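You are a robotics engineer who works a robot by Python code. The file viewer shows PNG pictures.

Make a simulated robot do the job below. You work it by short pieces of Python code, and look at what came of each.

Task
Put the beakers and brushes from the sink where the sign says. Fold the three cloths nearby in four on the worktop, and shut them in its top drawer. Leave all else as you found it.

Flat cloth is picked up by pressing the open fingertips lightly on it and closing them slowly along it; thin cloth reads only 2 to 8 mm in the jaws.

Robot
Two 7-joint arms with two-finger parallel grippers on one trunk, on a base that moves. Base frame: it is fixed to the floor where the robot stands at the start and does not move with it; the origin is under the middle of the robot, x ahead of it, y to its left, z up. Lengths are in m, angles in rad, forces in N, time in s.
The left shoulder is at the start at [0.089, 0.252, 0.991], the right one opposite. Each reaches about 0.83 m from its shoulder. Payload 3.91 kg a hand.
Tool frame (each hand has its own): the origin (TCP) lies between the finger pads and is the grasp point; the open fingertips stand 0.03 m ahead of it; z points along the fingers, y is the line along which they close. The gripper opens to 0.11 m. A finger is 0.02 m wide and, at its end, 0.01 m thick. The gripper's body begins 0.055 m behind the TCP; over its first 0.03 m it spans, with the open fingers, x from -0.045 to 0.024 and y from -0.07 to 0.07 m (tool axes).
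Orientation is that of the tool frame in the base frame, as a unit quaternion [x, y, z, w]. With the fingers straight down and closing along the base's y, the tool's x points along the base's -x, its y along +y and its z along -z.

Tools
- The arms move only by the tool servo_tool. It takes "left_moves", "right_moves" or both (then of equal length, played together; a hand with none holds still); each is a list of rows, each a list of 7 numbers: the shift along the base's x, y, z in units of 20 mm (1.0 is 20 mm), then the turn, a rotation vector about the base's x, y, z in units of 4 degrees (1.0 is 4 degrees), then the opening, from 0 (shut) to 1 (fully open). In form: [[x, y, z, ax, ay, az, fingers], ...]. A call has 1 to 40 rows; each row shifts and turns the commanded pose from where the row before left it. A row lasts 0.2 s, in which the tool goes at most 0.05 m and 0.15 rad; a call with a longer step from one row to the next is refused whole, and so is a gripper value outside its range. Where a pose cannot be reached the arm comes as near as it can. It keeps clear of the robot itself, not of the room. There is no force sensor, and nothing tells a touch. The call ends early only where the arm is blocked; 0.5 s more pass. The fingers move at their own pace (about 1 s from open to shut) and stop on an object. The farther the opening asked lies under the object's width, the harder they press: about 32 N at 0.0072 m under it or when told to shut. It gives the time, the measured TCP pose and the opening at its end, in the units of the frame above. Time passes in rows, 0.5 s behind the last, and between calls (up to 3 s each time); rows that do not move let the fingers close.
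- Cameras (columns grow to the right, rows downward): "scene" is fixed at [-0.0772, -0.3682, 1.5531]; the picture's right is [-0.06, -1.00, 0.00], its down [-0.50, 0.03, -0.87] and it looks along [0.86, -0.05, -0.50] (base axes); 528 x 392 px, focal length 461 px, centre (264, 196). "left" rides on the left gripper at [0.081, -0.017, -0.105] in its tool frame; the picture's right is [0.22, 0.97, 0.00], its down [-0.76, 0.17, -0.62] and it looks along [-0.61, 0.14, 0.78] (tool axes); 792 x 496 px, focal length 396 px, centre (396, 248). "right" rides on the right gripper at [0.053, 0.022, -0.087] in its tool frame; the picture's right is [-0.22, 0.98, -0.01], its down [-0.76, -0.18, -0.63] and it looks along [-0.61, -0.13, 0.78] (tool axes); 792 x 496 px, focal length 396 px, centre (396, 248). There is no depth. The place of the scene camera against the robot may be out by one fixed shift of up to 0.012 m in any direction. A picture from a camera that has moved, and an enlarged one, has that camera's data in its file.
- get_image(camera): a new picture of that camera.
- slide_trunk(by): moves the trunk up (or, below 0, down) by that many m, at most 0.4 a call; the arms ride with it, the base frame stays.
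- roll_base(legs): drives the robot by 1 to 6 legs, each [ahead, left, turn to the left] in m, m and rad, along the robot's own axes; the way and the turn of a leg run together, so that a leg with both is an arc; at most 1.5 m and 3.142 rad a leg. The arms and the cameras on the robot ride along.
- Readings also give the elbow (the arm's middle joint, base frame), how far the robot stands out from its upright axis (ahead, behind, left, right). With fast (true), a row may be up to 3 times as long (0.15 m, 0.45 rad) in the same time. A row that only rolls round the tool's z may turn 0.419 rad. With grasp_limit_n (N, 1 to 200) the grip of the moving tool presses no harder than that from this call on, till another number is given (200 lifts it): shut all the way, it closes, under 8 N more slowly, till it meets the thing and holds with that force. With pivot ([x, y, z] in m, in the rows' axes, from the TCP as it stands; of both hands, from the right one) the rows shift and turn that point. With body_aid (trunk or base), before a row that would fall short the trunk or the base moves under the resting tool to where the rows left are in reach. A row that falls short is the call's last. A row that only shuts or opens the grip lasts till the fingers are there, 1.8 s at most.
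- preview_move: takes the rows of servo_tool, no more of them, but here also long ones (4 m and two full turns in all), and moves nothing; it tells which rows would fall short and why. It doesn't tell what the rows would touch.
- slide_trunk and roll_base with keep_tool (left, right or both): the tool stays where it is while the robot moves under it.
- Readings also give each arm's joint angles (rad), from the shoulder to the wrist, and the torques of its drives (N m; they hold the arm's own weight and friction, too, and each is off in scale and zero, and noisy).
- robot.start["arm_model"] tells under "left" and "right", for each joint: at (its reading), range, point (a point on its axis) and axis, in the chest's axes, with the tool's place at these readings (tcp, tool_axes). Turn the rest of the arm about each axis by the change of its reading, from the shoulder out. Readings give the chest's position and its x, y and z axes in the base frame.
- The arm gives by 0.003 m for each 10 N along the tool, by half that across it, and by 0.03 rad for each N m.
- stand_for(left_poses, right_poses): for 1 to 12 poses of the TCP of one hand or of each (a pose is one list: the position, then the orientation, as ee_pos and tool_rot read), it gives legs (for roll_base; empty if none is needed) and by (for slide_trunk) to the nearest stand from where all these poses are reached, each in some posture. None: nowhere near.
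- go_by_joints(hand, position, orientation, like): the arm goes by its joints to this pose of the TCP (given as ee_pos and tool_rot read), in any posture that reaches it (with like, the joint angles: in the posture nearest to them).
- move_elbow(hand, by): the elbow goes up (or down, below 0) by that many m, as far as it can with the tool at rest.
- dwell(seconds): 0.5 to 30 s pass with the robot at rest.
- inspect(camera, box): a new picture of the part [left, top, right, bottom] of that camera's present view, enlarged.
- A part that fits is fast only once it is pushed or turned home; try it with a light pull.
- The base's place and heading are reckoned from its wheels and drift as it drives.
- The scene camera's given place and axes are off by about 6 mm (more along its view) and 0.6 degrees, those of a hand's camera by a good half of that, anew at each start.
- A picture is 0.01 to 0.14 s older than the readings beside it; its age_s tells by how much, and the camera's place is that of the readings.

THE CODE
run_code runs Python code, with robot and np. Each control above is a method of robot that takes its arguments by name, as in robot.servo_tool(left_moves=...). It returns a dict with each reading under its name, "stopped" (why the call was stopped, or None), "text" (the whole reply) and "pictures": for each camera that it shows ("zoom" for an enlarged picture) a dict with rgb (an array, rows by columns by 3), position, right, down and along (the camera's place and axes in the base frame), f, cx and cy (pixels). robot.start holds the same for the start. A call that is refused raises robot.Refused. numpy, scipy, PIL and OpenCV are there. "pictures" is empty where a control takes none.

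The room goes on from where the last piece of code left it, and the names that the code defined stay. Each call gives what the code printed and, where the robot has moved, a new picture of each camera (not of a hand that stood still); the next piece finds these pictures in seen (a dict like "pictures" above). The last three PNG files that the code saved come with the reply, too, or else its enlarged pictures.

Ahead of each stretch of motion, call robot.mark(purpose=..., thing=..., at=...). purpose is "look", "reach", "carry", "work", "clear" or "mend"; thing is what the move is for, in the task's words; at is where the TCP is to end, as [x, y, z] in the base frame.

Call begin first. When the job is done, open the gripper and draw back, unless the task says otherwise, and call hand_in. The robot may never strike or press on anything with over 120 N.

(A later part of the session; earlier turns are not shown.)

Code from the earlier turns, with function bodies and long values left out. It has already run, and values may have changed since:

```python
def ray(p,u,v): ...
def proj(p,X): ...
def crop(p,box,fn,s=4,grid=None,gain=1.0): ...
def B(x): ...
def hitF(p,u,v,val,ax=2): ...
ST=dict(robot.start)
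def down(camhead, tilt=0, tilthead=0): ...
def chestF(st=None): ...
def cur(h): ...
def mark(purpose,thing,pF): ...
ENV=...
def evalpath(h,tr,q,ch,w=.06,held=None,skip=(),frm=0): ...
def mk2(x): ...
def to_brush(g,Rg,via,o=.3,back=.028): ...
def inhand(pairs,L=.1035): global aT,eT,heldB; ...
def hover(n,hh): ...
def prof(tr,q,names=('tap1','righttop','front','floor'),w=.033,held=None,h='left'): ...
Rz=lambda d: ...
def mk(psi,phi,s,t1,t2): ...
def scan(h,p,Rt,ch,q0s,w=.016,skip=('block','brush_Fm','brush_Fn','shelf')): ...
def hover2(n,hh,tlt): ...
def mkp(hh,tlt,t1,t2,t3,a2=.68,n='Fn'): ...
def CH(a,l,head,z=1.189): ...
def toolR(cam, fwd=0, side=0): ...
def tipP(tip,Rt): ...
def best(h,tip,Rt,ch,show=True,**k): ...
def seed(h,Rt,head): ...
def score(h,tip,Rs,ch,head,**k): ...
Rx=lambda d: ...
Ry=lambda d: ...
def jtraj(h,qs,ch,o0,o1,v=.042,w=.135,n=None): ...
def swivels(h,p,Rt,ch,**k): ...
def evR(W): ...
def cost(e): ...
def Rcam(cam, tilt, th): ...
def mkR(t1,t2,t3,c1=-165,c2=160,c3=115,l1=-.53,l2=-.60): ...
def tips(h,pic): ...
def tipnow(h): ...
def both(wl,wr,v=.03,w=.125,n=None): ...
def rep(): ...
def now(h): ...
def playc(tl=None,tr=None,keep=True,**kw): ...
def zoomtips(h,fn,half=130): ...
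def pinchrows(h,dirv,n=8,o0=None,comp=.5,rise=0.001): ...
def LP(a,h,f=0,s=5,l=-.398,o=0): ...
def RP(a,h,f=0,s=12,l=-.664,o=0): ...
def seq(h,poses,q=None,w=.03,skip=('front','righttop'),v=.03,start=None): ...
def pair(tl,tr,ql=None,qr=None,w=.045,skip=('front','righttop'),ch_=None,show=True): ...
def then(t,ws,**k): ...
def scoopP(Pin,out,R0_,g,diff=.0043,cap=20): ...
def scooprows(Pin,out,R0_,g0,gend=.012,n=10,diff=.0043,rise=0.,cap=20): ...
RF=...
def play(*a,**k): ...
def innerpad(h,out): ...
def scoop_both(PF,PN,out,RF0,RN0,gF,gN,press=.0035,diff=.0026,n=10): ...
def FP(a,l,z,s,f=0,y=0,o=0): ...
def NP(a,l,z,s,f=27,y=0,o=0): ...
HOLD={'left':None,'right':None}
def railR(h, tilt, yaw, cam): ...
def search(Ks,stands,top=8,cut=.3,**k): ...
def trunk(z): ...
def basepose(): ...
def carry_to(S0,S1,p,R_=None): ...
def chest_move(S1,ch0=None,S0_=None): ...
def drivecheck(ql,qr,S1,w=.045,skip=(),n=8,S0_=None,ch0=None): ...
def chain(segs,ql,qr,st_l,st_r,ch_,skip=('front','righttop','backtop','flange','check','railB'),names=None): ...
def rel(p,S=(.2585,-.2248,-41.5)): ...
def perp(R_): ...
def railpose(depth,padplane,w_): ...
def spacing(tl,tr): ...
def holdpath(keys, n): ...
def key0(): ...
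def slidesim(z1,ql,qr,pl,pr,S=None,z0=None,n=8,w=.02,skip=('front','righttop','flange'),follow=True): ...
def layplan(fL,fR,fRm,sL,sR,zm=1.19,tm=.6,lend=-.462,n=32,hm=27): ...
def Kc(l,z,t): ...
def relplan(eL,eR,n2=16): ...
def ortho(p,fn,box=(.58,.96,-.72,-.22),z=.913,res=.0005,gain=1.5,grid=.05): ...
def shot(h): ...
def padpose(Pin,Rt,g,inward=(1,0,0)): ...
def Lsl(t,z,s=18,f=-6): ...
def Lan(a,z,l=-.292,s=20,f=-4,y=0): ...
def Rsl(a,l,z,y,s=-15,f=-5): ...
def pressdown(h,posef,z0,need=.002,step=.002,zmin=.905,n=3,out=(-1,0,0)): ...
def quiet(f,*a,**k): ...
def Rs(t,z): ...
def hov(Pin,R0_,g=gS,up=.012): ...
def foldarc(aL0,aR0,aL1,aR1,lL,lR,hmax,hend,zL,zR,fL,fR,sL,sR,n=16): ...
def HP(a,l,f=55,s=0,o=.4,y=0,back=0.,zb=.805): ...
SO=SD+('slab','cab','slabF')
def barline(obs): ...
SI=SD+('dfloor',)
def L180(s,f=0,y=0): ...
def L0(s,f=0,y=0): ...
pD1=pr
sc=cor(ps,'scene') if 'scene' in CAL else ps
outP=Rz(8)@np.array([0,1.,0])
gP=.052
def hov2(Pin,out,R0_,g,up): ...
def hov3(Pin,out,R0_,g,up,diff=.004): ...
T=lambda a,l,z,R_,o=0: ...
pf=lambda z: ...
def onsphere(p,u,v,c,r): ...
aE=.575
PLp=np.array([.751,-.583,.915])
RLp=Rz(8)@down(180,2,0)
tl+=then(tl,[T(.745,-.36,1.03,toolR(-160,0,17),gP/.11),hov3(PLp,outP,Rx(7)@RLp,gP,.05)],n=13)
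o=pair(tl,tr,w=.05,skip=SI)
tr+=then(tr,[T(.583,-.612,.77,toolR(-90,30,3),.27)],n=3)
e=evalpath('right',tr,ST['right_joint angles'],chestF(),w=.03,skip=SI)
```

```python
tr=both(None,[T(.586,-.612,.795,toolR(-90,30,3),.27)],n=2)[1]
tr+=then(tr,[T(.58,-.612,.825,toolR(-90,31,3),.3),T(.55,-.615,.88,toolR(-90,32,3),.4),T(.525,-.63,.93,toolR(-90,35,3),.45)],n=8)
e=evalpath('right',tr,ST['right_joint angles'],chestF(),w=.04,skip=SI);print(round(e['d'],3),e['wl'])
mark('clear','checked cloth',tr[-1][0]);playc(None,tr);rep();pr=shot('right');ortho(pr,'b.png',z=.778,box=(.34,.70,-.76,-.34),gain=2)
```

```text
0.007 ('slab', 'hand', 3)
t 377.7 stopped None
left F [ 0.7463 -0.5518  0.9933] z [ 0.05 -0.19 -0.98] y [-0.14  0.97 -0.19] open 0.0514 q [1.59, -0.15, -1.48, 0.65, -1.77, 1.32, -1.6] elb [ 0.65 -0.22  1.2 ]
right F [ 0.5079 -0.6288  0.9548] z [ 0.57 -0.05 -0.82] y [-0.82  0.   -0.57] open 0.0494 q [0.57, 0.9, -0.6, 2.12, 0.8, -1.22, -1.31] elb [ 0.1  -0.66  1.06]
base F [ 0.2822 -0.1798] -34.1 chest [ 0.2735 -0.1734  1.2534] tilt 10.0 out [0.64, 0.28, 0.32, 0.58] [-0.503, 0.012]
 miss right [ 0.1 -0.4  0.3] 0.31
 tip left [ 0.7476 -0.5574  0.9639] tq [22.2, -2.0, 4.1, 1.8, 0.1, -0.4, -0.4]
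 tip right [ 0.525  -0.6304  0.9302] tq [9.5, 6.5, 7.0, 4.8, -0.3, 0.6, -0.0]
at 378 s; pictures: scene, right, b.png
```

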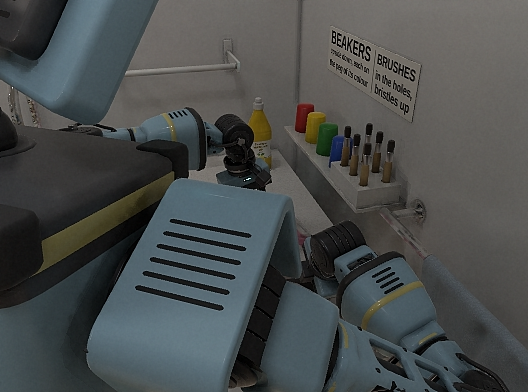

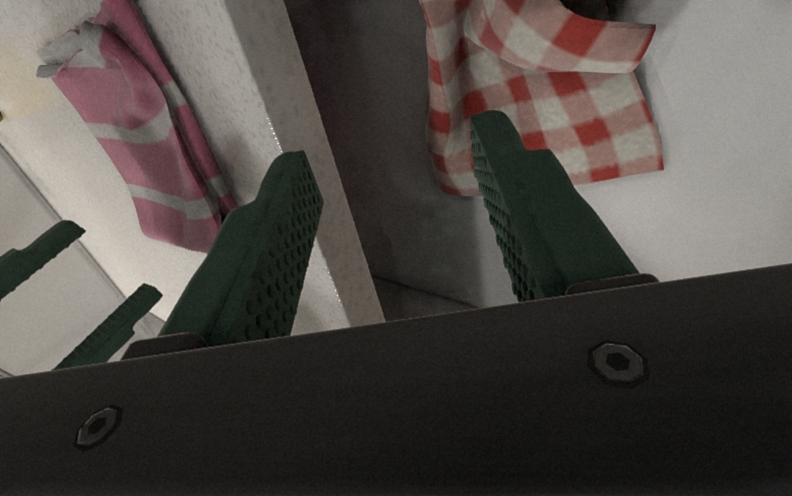

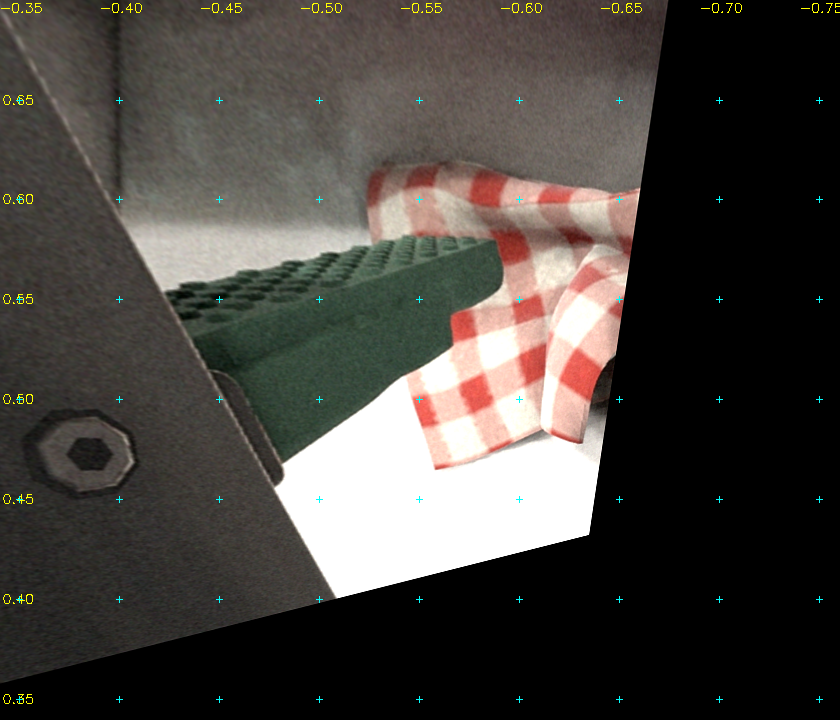

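```python
pD2=pr;tr=both(None,[T(.515,-.675,.905,toolR(-90,28,25),.45)],n=6)[1]
e=evalpath('right',tr,ST['right_joint angles'],chestF(),w=.05,skip=SI);print(round(e['d'],3),e['wl'],e['q'].round(2),e['mg'])
if e['d']>.012:
    mark('look','checked cloth',tr[-1][0]);playc(None,tr);rep();pr=shot('right');ortho(pr,'b.png',z=.778,box=(.34,.70,-.76,-.34),gain=1.5);crop(pr,(250,0,792,330),'a.png',2,50,1.5)
```

```text
0.02 ('railR', 'elbow', 0) [ 0.61  0.81 -0.74  2.1   0.34 -1.46 -1.18] 0.3841088529370156
t 379.4 stopped None
left F [ 0.7462 -0.5517  0.993 ] z [ 0.05 -0.19 -0.98] y [-0.14  0.97 -0.19] open 0.0514 q [1.59, -0.15, -1.48, 0.65, -1.77, 1.32, -1.6] elb [ 0.65 -0.22  1.2 ]
right F [ 0.5023 -0.662   0.9291] z [ 0.42 -0.42 -0.8 ] y [-0.88  0.01 -0.47] open 0.0494 q [0.61, 0.81, -0.74, 2.1, 0.34, -1.46, -1.18] elb [ 0.12 -0.65  1.04]
base F [ 0.2821 -0.1798] -34.1 chest [ 0.2735 -0.1734  1.2534] tilt 9.9 out [0.64, 0.28, 0.32, 0.56] [-0.503, 0.012]
 miss right [0.1 0.3 0.1] 0.4
 tip left [ 0.7475 -0.5573  0.9636] tq [21.4, -0.9, 4.4, 1.3, 0.1, -0.5, -0.3]
 tip right [ 0.515  -0.6747  0.9051] tq [10.8, 6.1, 7.2, 5.5, -0.6, 0.3, -0.0]
at 379 s; pictures: scene, right, b.png, a.png
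```

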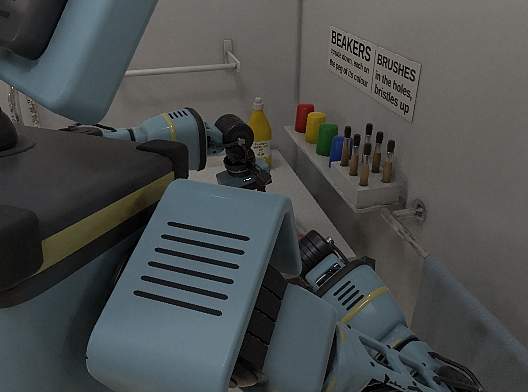

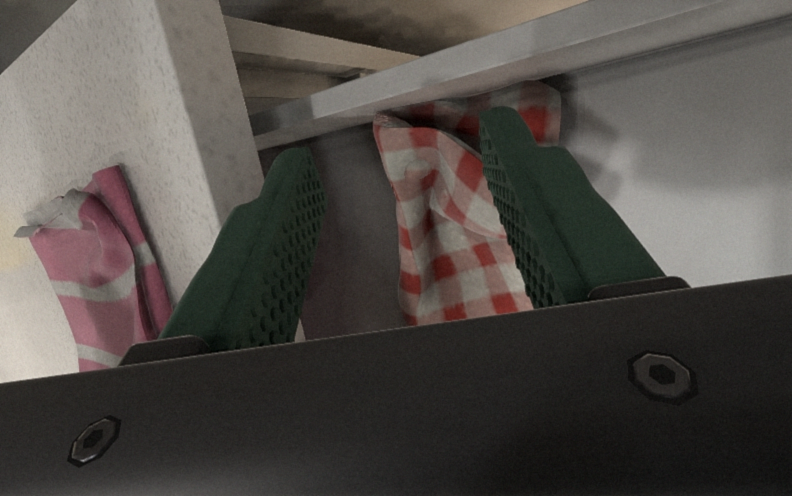

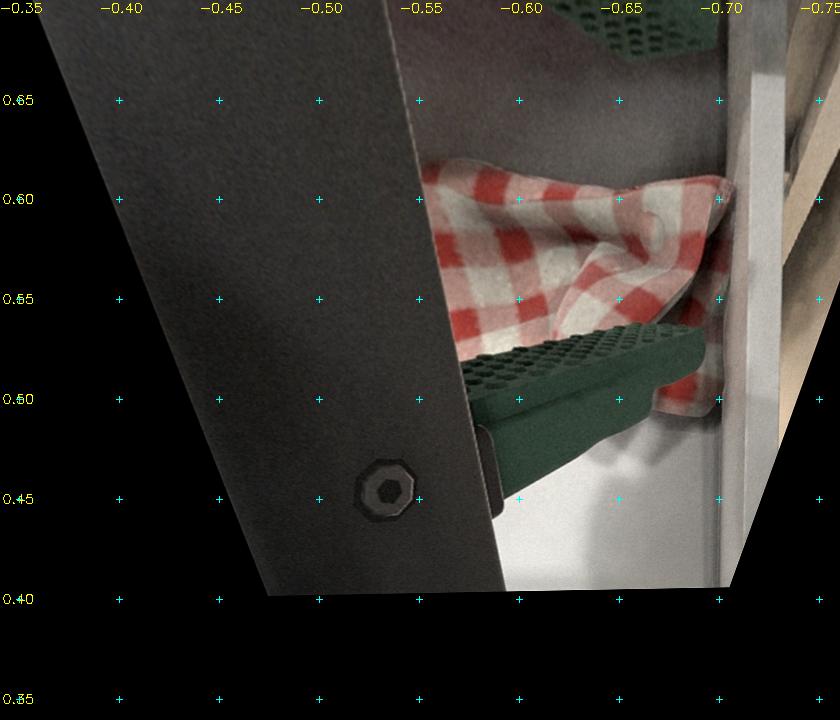

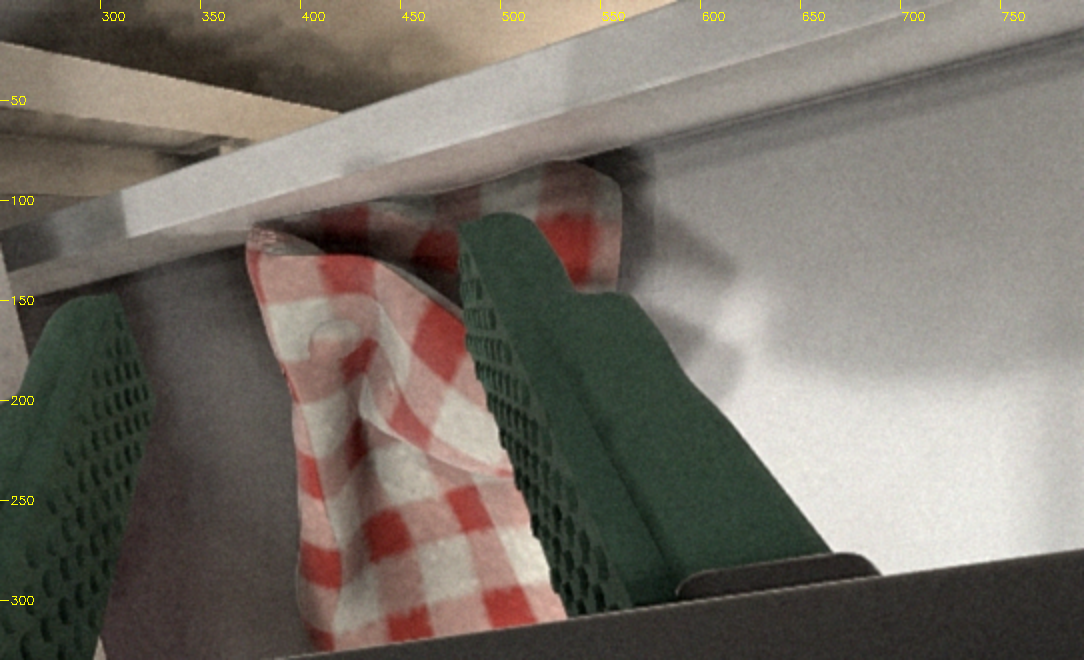

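```python
pD3=pr
def epi(pa,ua,va,pb,zs):
    for z in zs:
        X=hitF(pa,ua,va,z);print('  z',z,X[:2].round(3).tolist(),proj(pb,B(X)).round(0).tolist())
print('flap corner');epi(pD2,655,25,pD3,[.78,.80,.82,.84])
print('pleat edge');epi(pD2,638,68,pD3,[.78,.80,.82,.84])
print('pleat apex');epi(pD2,468,32,pD3,[.78,.80,.82])
print('side edge');epi(pD2,562,1,pD3,[.78,.80,.82,.84])
print('spine +l end');epi(pD2,442,190,pD3,[.76,.78])
# floor: left junction from two views
def lineA(obs):
    A=[];b=[]
    for p,u,v in obs:
        o,d=ray(p,u,v);o=RF.T@o;d=RF.T@d;n=np.array([d[2],-d[1]]);n/=np.linalg.norm(n);A.append(n);b.append(n@o[[1,2]])
    x=np.linalg.lstsq(np.array(A),np.array(b),rcond=None)[0];return x.round(4),(np.array(A)@x-b).round(4)
print('left junction',lineA([(pD1,615,208),(pD1,778,275),(pD2,385,279),(pD2,470,305)]))
print('right junction',lineA([(pD3,600,70),(pD3,780,22),(sc,305,303),(sc,340,357)]),'right top inner',lineA([(pD3,315,118),(pD3,700,10),(sc,322,277),(sc,368,352)]))
crop(pD2,(400,0,700,220),'a.png',4,25,2.);z_=robot.inspect(camera='right',box=[350,60,610,300])['pictures']['zoom'];crop(z_,(0,0,z_['rgb'].shape[1],z_['rgb'].shape[0]),'b.png',2,None,1.8)
```

```text
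flap corner
  z 0.78 [0.478, -0.631] [598.0, 206.0]
  z 0.8 [0.476, -0.635] [598.0, 206.0]
  z 0.82 [0.473, -0.639] [597.0, 206.0]
  z 0.84 [0.47, -0.643] [597.0, 206.0]
pleat edge
  z 0.78 [0.483, -0.612] [591.0, 241.0]
  z 0.8 [0.48, -0.618] [591.0, 241.0]
  z 0.82 [0.477, -0.624] [590.0, 241.0]
  z 0.84 [0.474, -0.629] [590.0, 241.0]
pleat apex
  z 0.78 [0.574, -0.639] [435.0, 209.0]
  z 0.8 [0.563, -0.642] [435.0, 208.0]
  z 0.82 [0.553, -0.646] [434.0, 209.0]
side edge
  z 0.78 [0.52, -0.647] [515.0, 186.0]
  z 0.8 [0.514, -0.65] [514.0, 186.0]
  z 0.82 [0.508, -0.652] [513.0, 186.0]
  z 0.84 [0.502, -0.655] [513.0, 186.0]
spine +l end
  z 0.76 [0.626, -0.515] [418.0, 353.0]
  z 0.78 [0.612, -0.527] [418.0, 354.0]
left junction (array([-0.4127,  0.7901]), array([ 0.0002, -0.0002, -0.    ,  0.    ]))
right junction (array([-0.7067,  0.6706]), array([-0.    , -0.0004,  0.0085, -0.0081])) right top inner (array([-0.7049,  0.8296]), array([-0.0022,  0.002 ,  0.0016, -0.0014]))
at 379 s; pictures: a.png, b.png
```

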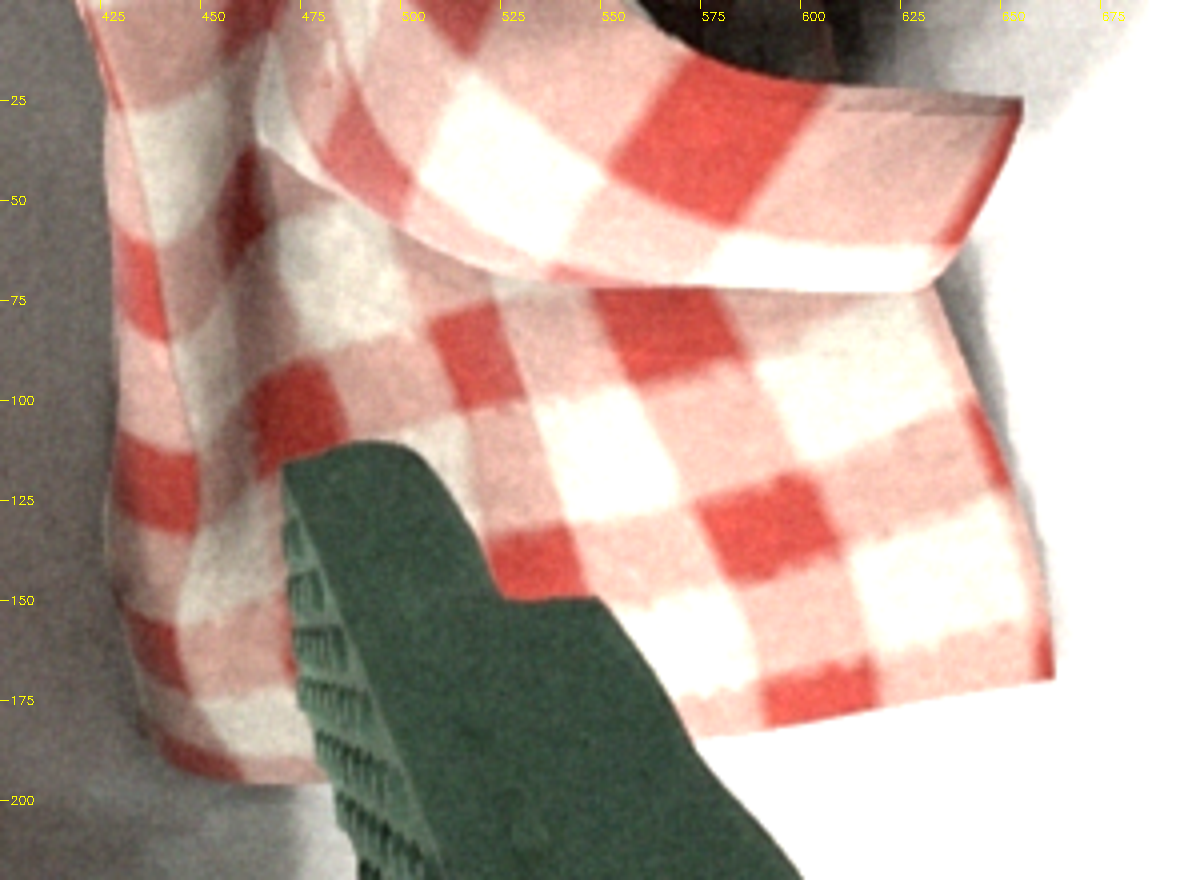

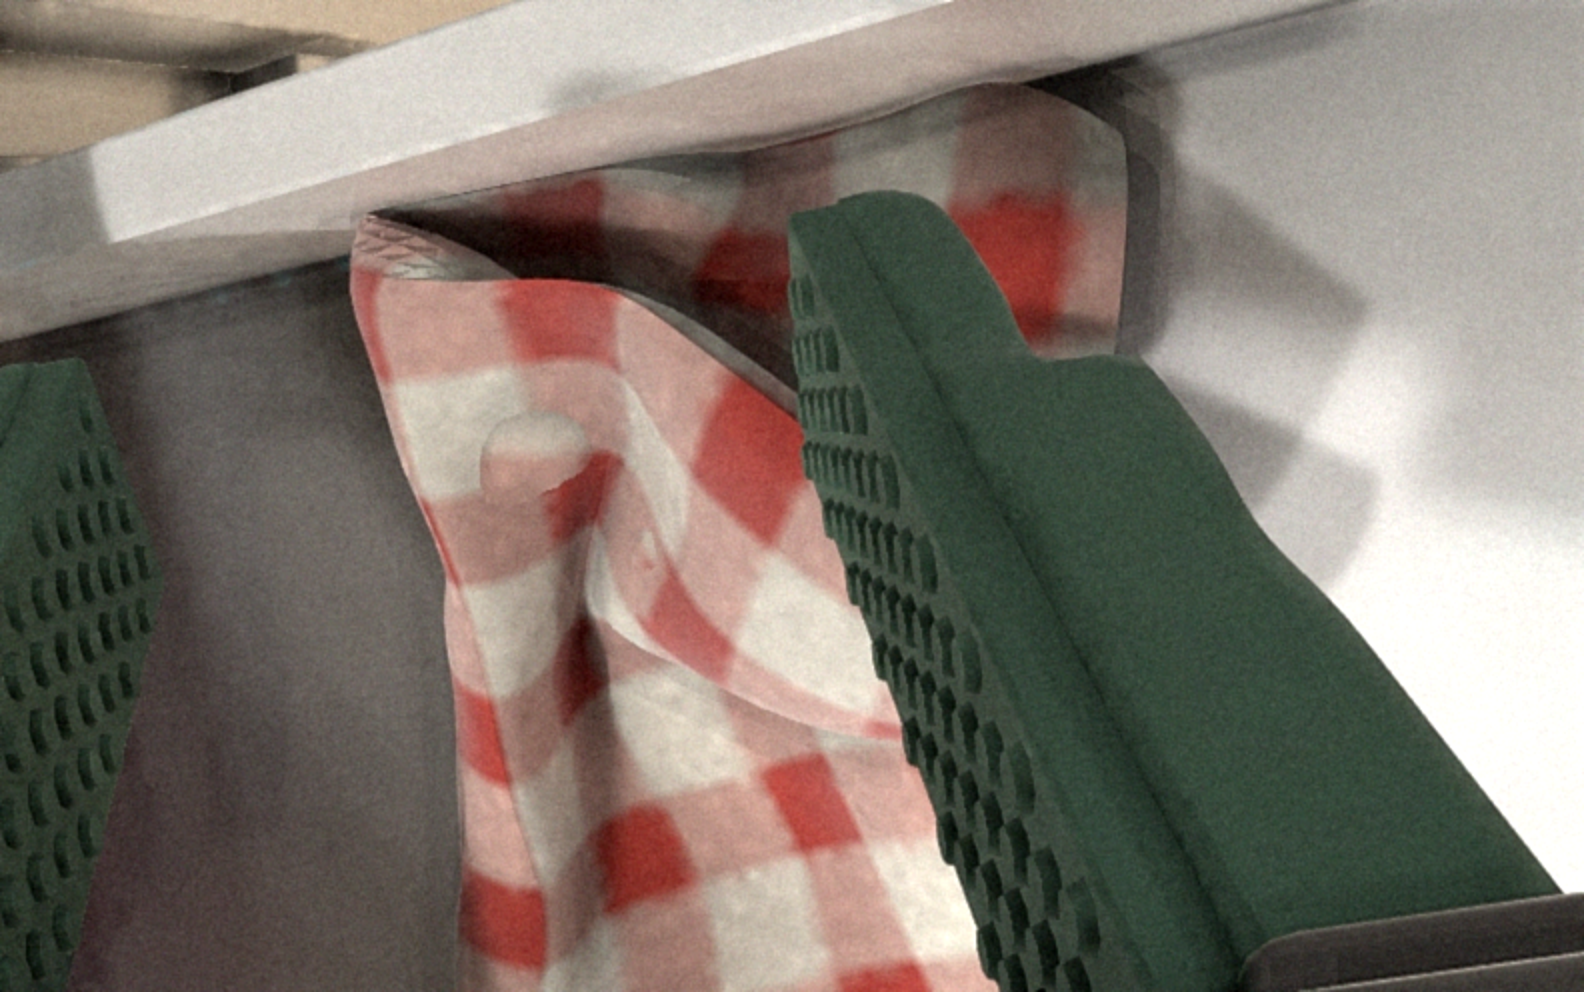

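```python
ENV['dL']=('b',[.36,.64,-.40,-.38,.74,.85]);ENV['dR']=('b',[.36,.64,-.72,-.702,.74,.845]);ENV['dfloor']=('b',[.36,.64,-.738,-.36,.73,.77])
Dp=lambda a,l,z,f=4,y=8:T(a,l,z,Rz(y)@toolR(-90,f,10),.16)
tr=both(None,[T(.505,-.60,.885,toolR(-88,16,16),.3),Dp(.50,-.572,.83,8),Dp(.50,-.573,.795)],n=9)[1]
e=evalpath('right',tr,ST['right_joint angles'],chestF(),w=.03,skip=SI);print(round(e['d'],3),e['wl'],e['q'].round(2),e['mg'])
t2=then(tr,[Dp(.50,-.573,.779),Dp(.53,-.498,.779,8,0)]);e2=evalpath('right',t2,e['q'],chestF(),w=.02,skip=SI);print(round(e2['d'],3),e2['wl'],e2['q'].round(2),e2['mg'])
if min(e['d'],e2['d'])>.008:
    mark('mend','checked cloth',t2[-1][0]);playc(None,tr)
    zc,m=quiet(pressdown,'right',lambda z:Dp(.50,-.573,z),.782,need=.0012,step=.002,zmin=.772,n=2);print(zc,m)
    if m>.001:
        tr=both(None,[Dp(.53,-.498,zc+m-.0012,8,0)],n=8)[1];playc(None,tr)
    rep();pr=shot('right');crop(pr,(100,0,700,380),'a.png',2,50,1.6)
```

```text
0.029 ('towel', 'elbow', 0) [ 0.66  0.59 -0.92  1.85  0.56 -1.63 -1.4 ] 0.3049830615628084
0.029 ('slab', 'hand', 3) [ 0.62  0.41 -0.98  1.82  0.38 -1.66 -1.17] 0.3464679472653738
t 381.7 stopped None
left F [ 0.7462 -0.5517  0.993 ] z [ 0.05 -0.19 -0.98] y [-0.14  0.97 -0.19] open 0.0514 q [1.59, -0.15, -1.48, 0.65, -1.77, 1.32, -1.6] elb [ 0.65 -0.22  1.2 ]
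right F [ 0.4972 -0.5681  0.8238] z [ 0.09 -0.16 -0.98] y [-0.99 -0.14 -0.07] open 0.0179 q [0.66, 0.6, -0.93, 1.85, 0.56, -1.63, -1.39] elb [ 0.18 -0.62  1.  ]
base F [ 0.2822 -0.1798] -34.1 chest [ 0.2735 -0.1734  1.2534] tilt 9.9 out [0.64, 0.28, 0.32, 0.5] [-0.503, 0.012]
 miss right [-0.1  0.  -0.7] 0.09
0.775 0.0018277356753358953
t 386.0 stopped None
left F [ 0.746  -0.5515  0.9929] z [ 0.05 -0.19 -0.98] y [-0.14  0.97 -0.19] open 0.0514 q [1.58, -0.15, -1.48, 0.65, -1.77, 1.32, -1.61] elb [ 0.65 -0.22  1.2 ]
right F [ 0.5259 -0.4929  0.8073] z [ 0.13 -0.17 -0.98] y [-0.99 -0.   -0.14] open 0.0179 q [0.61, 0.4, -0.97, 1.82, 0.37, -1.66, -1.18] elb [ 0.21 -0.57  0.97]
base F [ 0.2821 -0.1798] -34.1 chest [ 0.2732 -0.173   1.2538] tilt 9.8 out [0.64, 0.28, 0.32, 0.44] [-0.503, 0.012]
 miss right [ 0.  -0.1  2.4] 0.17
 tip left [ 0.7474 -0.5571  0.9635] tq [21.1, -1.7, 3.5, 2.1, 0.0, -0.5, -0.3]
 tip right [ 0.53   -0.4981  0.778 ] tq [8.9, -0.2, 3.7, 5.6, -0.0, 0.2, 0.1]
at 386 s; pictures: scene, right, a.png
```

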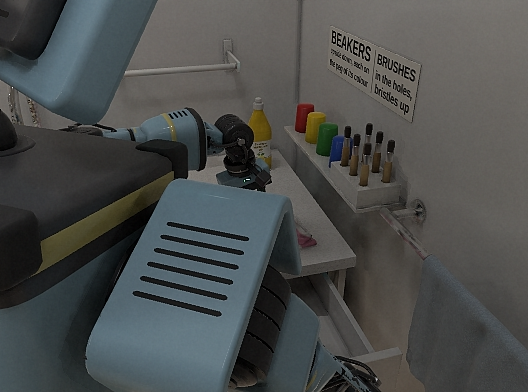

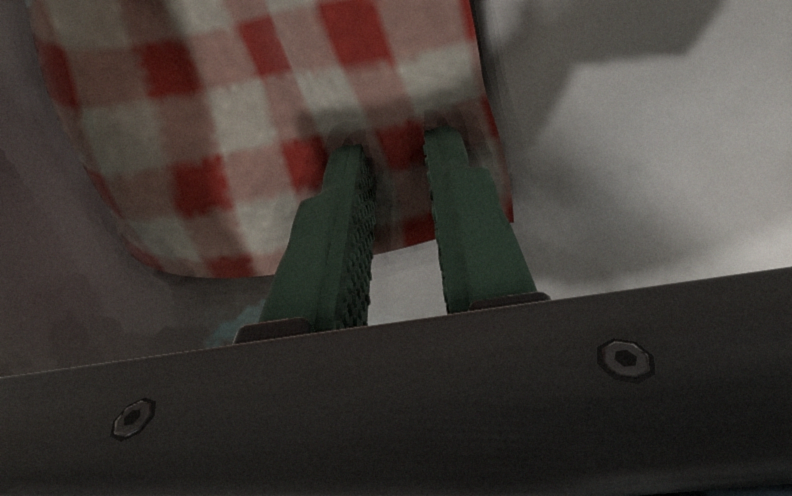

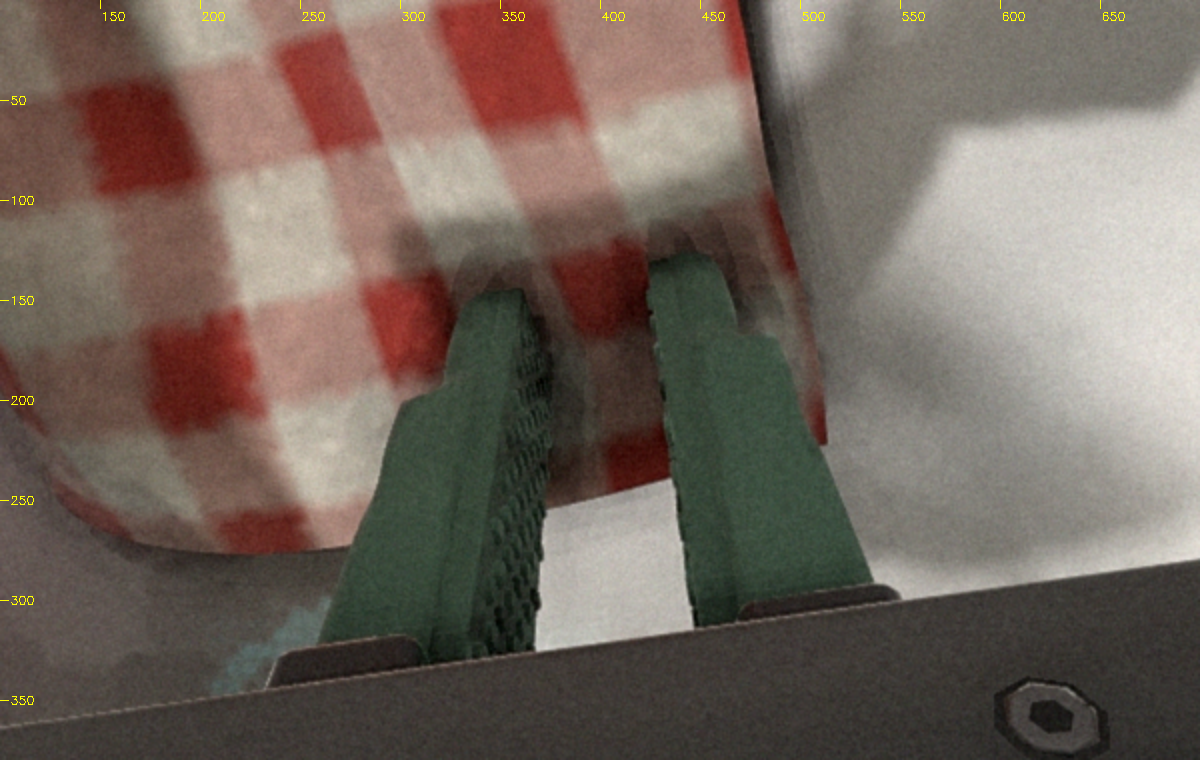

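```python
tr=both(None,[Dp(.53,-.50,.792,8,0),Dp(.53,-.53,.797,8,0)],n=4)[1];playc(None,tr);rep();pr=shot('right');crop(pr,(100,0,700,380),'a.png',2,50,1.6)
```

```text
t 387.8 stopped None
left F [ 0.7463 -0.5517  0.9931] z [ 0.05 -0.19 -0.98] y [-0.14  0.97 -0.19] open 0.0514 q [1.58, -0.15, -1.48, 0.65, -1.77, 1.32, -1.61] elb [ 0.65 -0.22  1.2 ]
right F [ 0.5254 -0.5245  0.8265] z [ 0.14 -0.18 -0.97] y [-0.99 -0.   -0.14] open 0.0179 q [0.64, 0.46, -0.92, 1.84, 0.44, -1.67, -1.22] elb [ 0.21 -0.58  0.98]
base F [ 0.2822 -0.1798] -34.1 chest [ 0.2735 -0.1733  1.2538] tilt 9.9 out [0.64, 0.28, 0.32, 0.46] [-0.503, 0.012]
 miss right [-0.5  0.3  0.2] 0.09
 tip left [ 0.7476 -0.5573  0.9637] tq [21.4, -2.4, 4.1, 1.6, 0.1, -0.4, -0.3]
 tip right [ 0.5295 -0.5297  0.7973] tq [11.6, 1.0, 5.5, 6.3, -0.3, 0.1, -0.0]
at 388 s; pictures: scene, right, a.png
```

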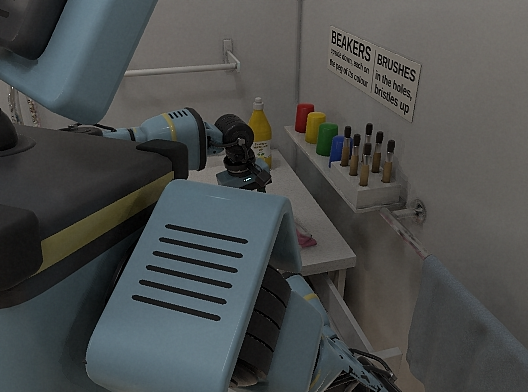

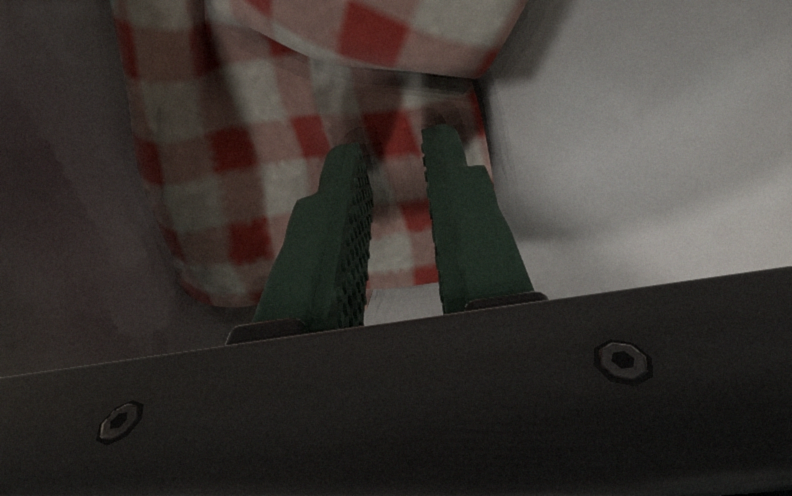

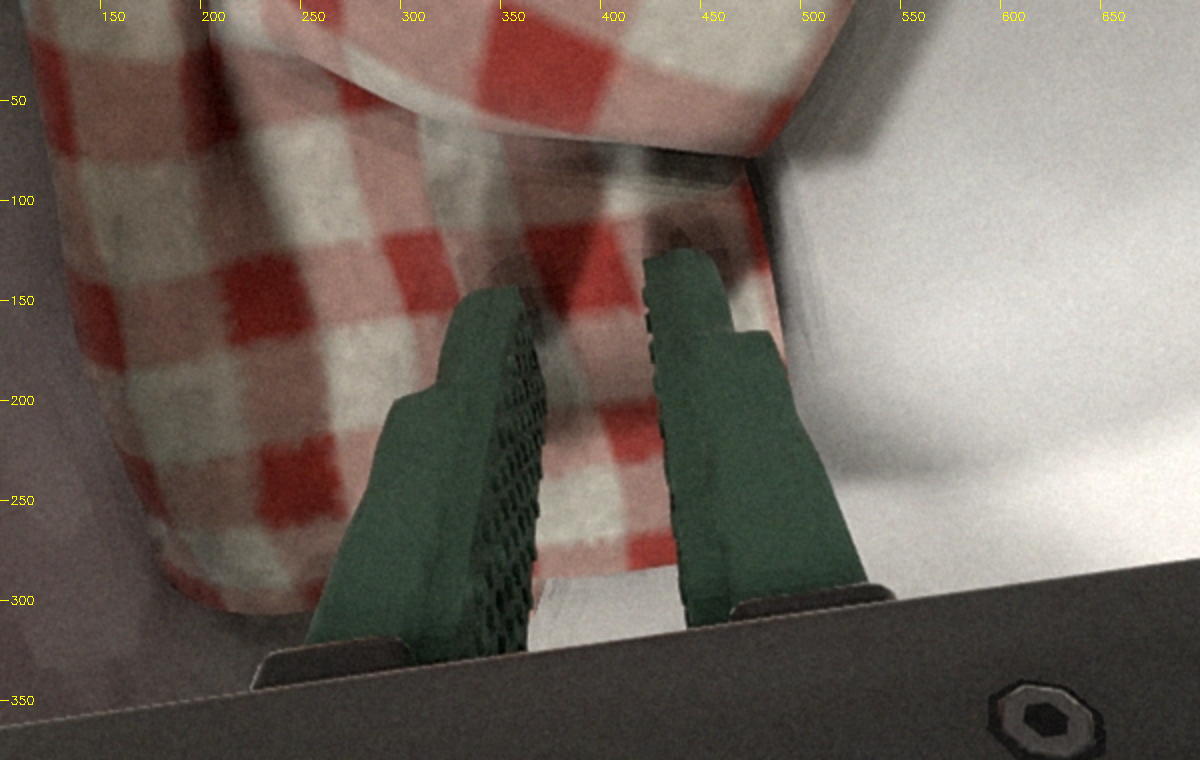

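```python
tr=both(None,[Dp(.527,-.58,.795,8,0),Dp(.525,-.628,.793,8,0)],n=8)[1]
tr+=then(tr,[T(.522,-.635,.83,toolR(-90,12,13),.3),T(.51,-.645,.905,toolR(-90,25,17),.6)],n=7)
e=evalpath('right',tr,ST['right_joint angles'],chestF(),w=.03,skip=SI);print(round(e['d'],3),e['wl'],e['q'].round(2),e['mg'])
if e['d']>.012:
    playc(None,tr);rep();pr=shot('right');ortho(pr,'b.png',z=.778,box=(.34,.70,-.76,-.34),gain=1.6)
```

```text
0.029 ('towel', 'elbow', 14) [ 0.6   0.79 -0.69  2.12  0.5  -1.5  -1.24] 0.3465465149386273
t 391.2 stopped None
left F [ 0.7461 -0.5517  0.9929] z [ 0.05 -0.19 -0.98] y [-0.14  0.97 -0.19] open 0.0514 q [1.58, -0.15, -1.48, 0.65, -1.77, 1.32, -1.61] elb [ 0.65 -0.22  1.2 ]
right F [ 0.4977 -0.636   0.9315] z [ 0.41 -0.29 -0.87] y [-0.91  0.   -0.42] open 0.0659 q [0.6, 0.79, -0.69, 2.12, 0.5, -1.5, -1.24] elb [ 0.13 -0.65  1.04]
base F [ 0.2821 -0.1798] -34.1 chest [ 0.2734 -0.1733  1.2538] tilt 9.9 out [0.64, 0.28, 0.32, 0.56] [-0.503, 0.012]
 miss right [-0.1  0.2  0.5] 0.26
 tip left [ 0.7474 -0.5573  0.9635] tq [22.1, -1.8, 4.1, 1.9, 0.1, -0.4, -0.3]
 tip right [ 0.5099 -0.6447  0.9055] tq [10.7, 5.4, 6.5, 5.1, -0.5, 0.2, 0.0]
at 391 s; pictures: scene, right, b.png
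```

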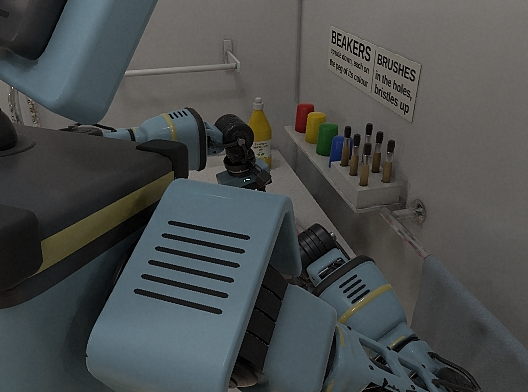

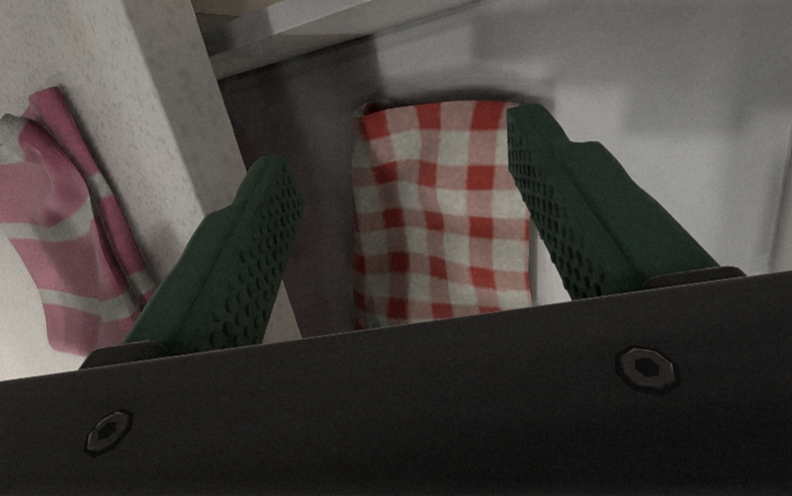

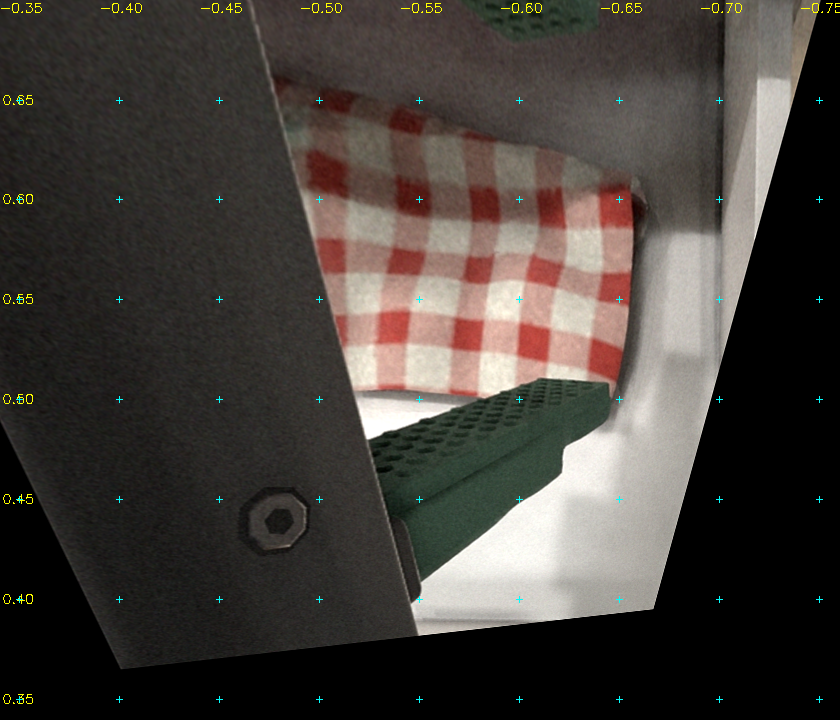

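```python
RLp=Rz(7)@down(180,2,0);outP=Rz(7)@np.array([0,1.,0]);dif=.009
pf=lambda z:hov3([.748,-.581,z],outP,RLp,gP,0,dif)
Rw=T(.535,-.665,.985,toolR(-92,50,14),.45)
tl,tr=both([pf(.922)],[Rw],n=7);o=pair(tl,tr,w=.05,skip=SO)
if o['left']['err']<.001 and o['right']['d']>.012:
    mark('reach','pink cloth',tl[-1][0]);playc(tl,tr)
    m=cur('left')[0][2]-HOLD['left'][0][2];zc=.922
    if m<.001:zc,m=quiet(pressdown,'left',pf,.9195,need=.001,step=.002,zmin=.912,n=1)
    print(zc,m)
    if m>.0008:
        tl=scooprows(np.array([.748,-.581,zc+m-.001]),outP,RLp,gP,gend=.012,n=8,diff=dif,rise=.002,cap=20);playc(tl,None,grasp_limit_n=200)
    rep();zoomtips('left','b.png',200)
```

```text
left 7 [1.52, -0.22, -1.51, 0.51, -1.79, 1.27, -1.69] 0.125 ('shelf', 'hand', 0) b 0.123 mg 0.18 err 0.000 q4 0.51-0.64
right 7 [0.44, 0.92, -0.45, 2.23, 0.53, -1.08, -1.15] 0.028 ('railR', 'elbow', 4) b 0.162 mg 0.29 err 0.000 q4 2.14-2.23
 apart 0.123 at row 6
t 392.9 stopped None
left F [ 0.743  -0.5513  0.9476] z [ 0.05 -0.15 -0.99] y [-0.13  0.98 -0.16] open 0.0514 q [1.52, -0.23, -1.51, 0.49, -1.78, 1.27, -1.69] elb [ 0.63 -0.24  1.18]
right F [ 0.5128 -0.6582  1.0038] z [ 0.74 -0.24 -0.63] y [-0.64  0.04 -0.77] open 0.0496 q [0.45, 0.92, -0.46, 2.22, 0.53, -1.08, -1.14] elb [ 0.07 -0.65  1.05]
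base F [ 0.2822 -0.1798] -34.1 chest [ 0.2736 -0.1732  1.2538] tilt 9.9 out [0.64, 0.28, 0.32, 0.59] [-0.503, 0.012]
 miss left [-0.3 -0.4  0.2] 0.54
 miss right [ 0.1 -0.5  0.1] 0.18
0.9175 0.0010865799037915735
t 400.9 stopped None
left F [ 0.7455 -0.5657  0.9459] z [ 0.08 -0.33 -0.94] y [-0.12  0.93 -0.34] open 0.0078 q [1.49, -0.1, -1.51, 0.73, -1.84, 1.09, -1.57] elb [ 0.66 -0.21  1.17]
right F [ 0.5126 -0.6579  1.0039] z [ 0.74 -0.24 -0.63] y [-0.64  0.04 -0.77] open 0.0496 q [0.45, 0.92, -0.46, 2.22, 0.53, -1.08, -1.14] elb [ 0.07 -0.65  1.05]
base F [ 0.2822 -0.1798] -34.1 chest [ 0.2735 -0.1733  1.2538] tilt 9.9 out [0.64, 0.28, 0.31, 0.59] [-0.503, 0.012]
 miss left [ 0.5 -0.4  0.2] 0.28
 tip left [ 0.7477 -0.5757  0.9177] tq [21.8, -2.3, 4.8, 1.7, 0.1, -0.6, -0.2]
 tip right [ 0.5349 -0.6651  0.9851] tq [8.9, 7.8, 6.9, 5.3, -0.5, 0.7, -0.1]
at 401 s; pictures: scene, right, left, b.png
```

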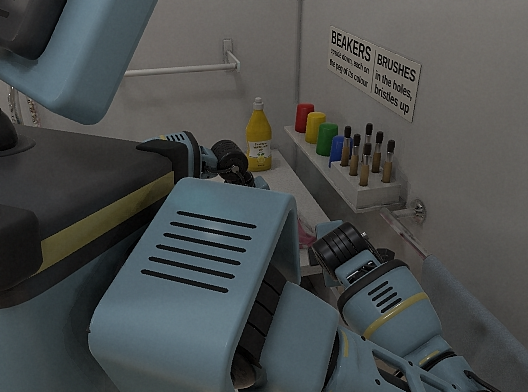

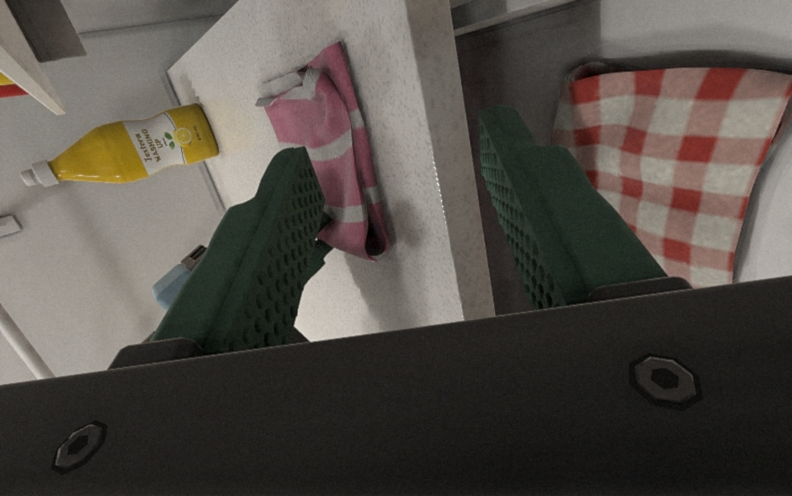

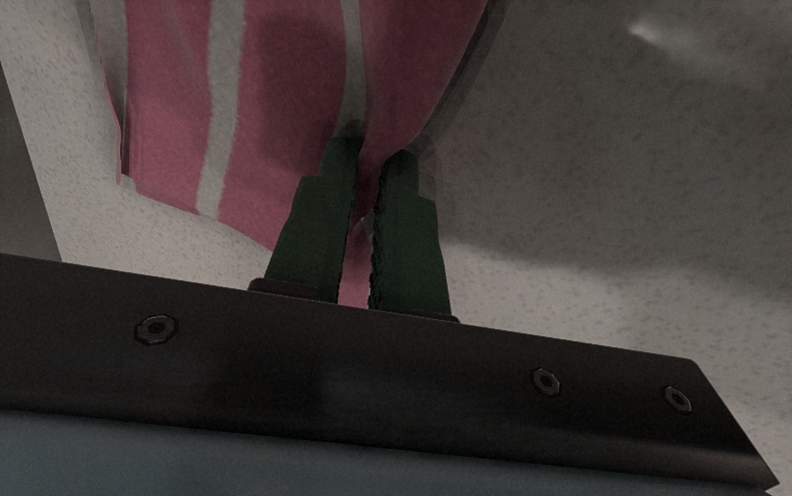

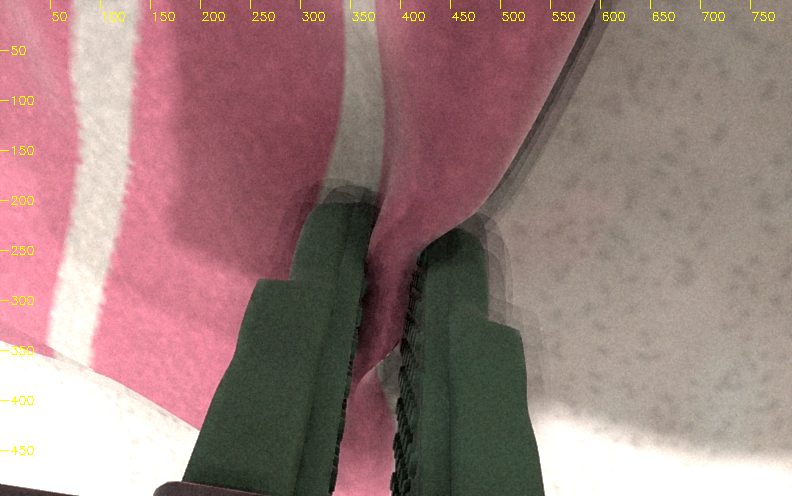

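```python
tl=both([T(.748,-.572,.955,Rx(19)@RLp),T(.74,-.545,1.02,Rx(13)@RLp),T(.715,-.48,1.075,Rz(25)@Rx(3)@RLp)],None,n=11)[0];o=pair(tl,None,w=.02,skip=SO)
if o['left']['err']<.001 and o['dd']>.04:
    mark('carry','pink cloth',(.44,-.49,.82));playc(tl,None);rep()
    pl,pr=shot('left'),shot('right');crop(pr,(0,0,500,400),'a.png',2,50,1.5)
```

```text
left 11 [1.76, 0.07, -1.45, 1.15, -1.66, 1.67, -0.92] 0.124 ('shelf', 'hand', 1) b 0.133 mg 0.31 err 0.000 q4 0.74-1.15
right 11 [0.44, 0.92, -0.46, 2.23, 0.53, -1.07, -1.14] 0.027 ('railR', 'elbow', 0) b 0.170 mg 0.29 err 0.000 q4 2.23-2.23
 apart 0.134 at row 0
t 403.6 stopped None
left F [ 0.7133 -0.4794  1.1061] z [ 0.05 -0.03 -1.  ] y [-0.53  0.84 -0.05] open 0.0078 q [1.76, 0.07, -1.46, 1.15, -1.65, 1.66, -0.91] elb [ 0.7  -0.17  1.26]
right F [ 0.5125 -0.6581  1.0039] z [ 0.74 -0.24 -0.63] y [-0.64  0.04 -0.77] open 0.0496 q [0.45, 0.92, -0.46, 2.22, 0.53, -1.08, -1.14] elb [ 0.07 -0.65  1.05]
base F [ 0.2822 -0.1798] -34.1 chest [ 0.2734 -0.1734  1.2538] tilt 9.9 out [0.58, 0.28, 0.32, 0.59] [-0.503, 0.012]
 miss left [-0.1 -0.2  1.2] 0.32
 tip left [ 0.7149 -0.4802  1.0762] tq [20.7, 0.3, 6.9, 0.8, 0.0, -0.4, -0.3]
 tip right [ 0.5348 -0.6653  0.9851] tq [9.2, 7.2, 7.1, 5.2, -0.5, 0.7, -0.0]
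at 404 s; pictures: scene, left, a.png
```

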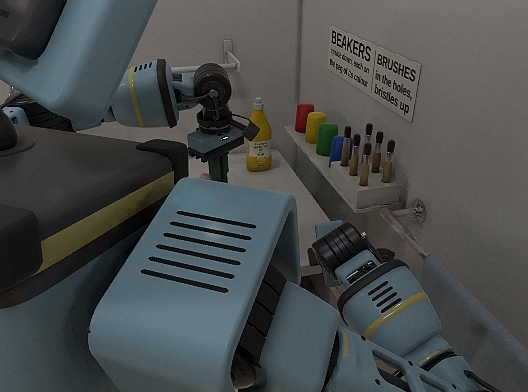

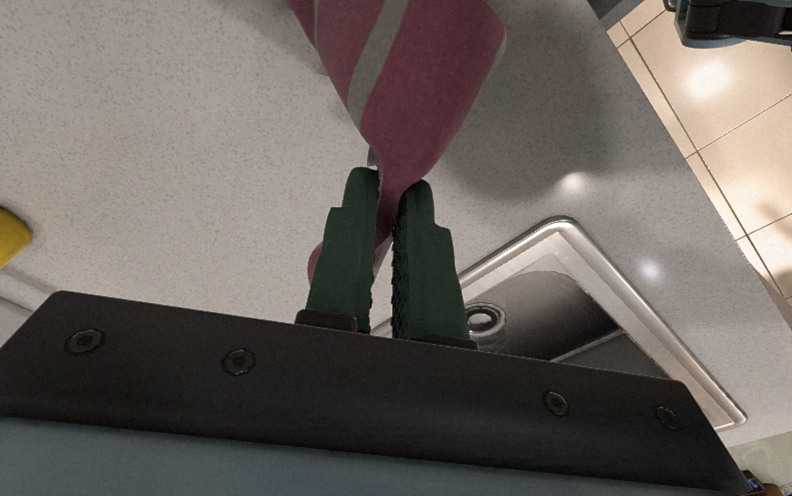

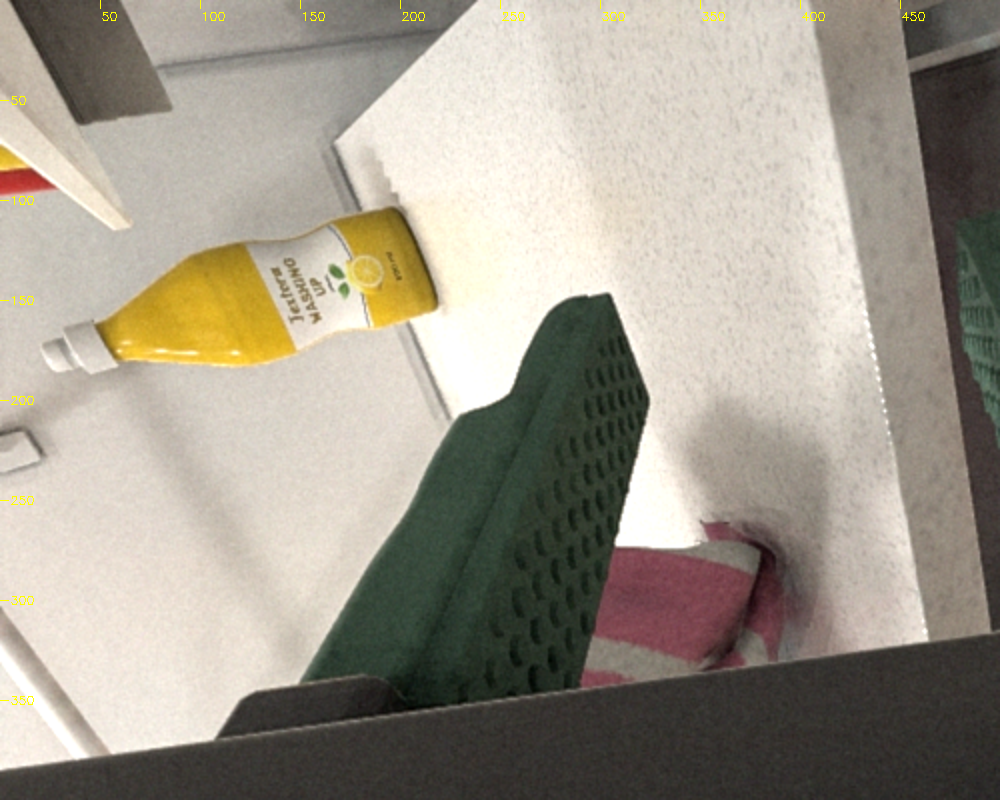

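```python
z_=robot.inspect(camera='right',box=[280,230,440,345])['pictures']['zoom'];crop(z_,(0,0,z_['rgb'].shape[1],z_['rgb'].shape[0]),'a.png',1,None,1.5)
z_=robot.inspect(camera='left',box=[230,0,580,310])['pictures']['zoom'];crop(z_,(0,0,z_['rgb'].shape[1],z_['rgb'].shape[0]),'b.png',2,None,1.9)
print(hitF(pr,378,268,.917),hitF(pr,388,320,.917),hitF(pr,352,262,.917))
pin=tipnow('left')-cur('left')[1][:,2]*.012
for nm,u,v,r in[('near spine end',500,40,.08),('far spine end',312,272,.08),('low',292,3,.13),('low2',325,72,.14)]:print(nm,onsphere(pl,u,v,pin,r))
```

```text
[ 0.7007 -0.5481  0.917 ] [ 0.7113 -0.4907  0.917 ] [ 0.7488 -0.5413  0.917 ]
near spine end [[-0.061, -0.029, 0.043], [-0.059, -0.003, -0.053]]
far spine end [[-0.022, -0.031, 0.07], [0.072, 0.013, -0.033]]
low [[-0.059, -0.05, 0.104], [0.003, -0.072, -0.108]]
low2 [[-0.063, -0.049, 0.115], [0.025, -0.039, -0.132]]
at 405 s; pictures: a.png, b.png
```

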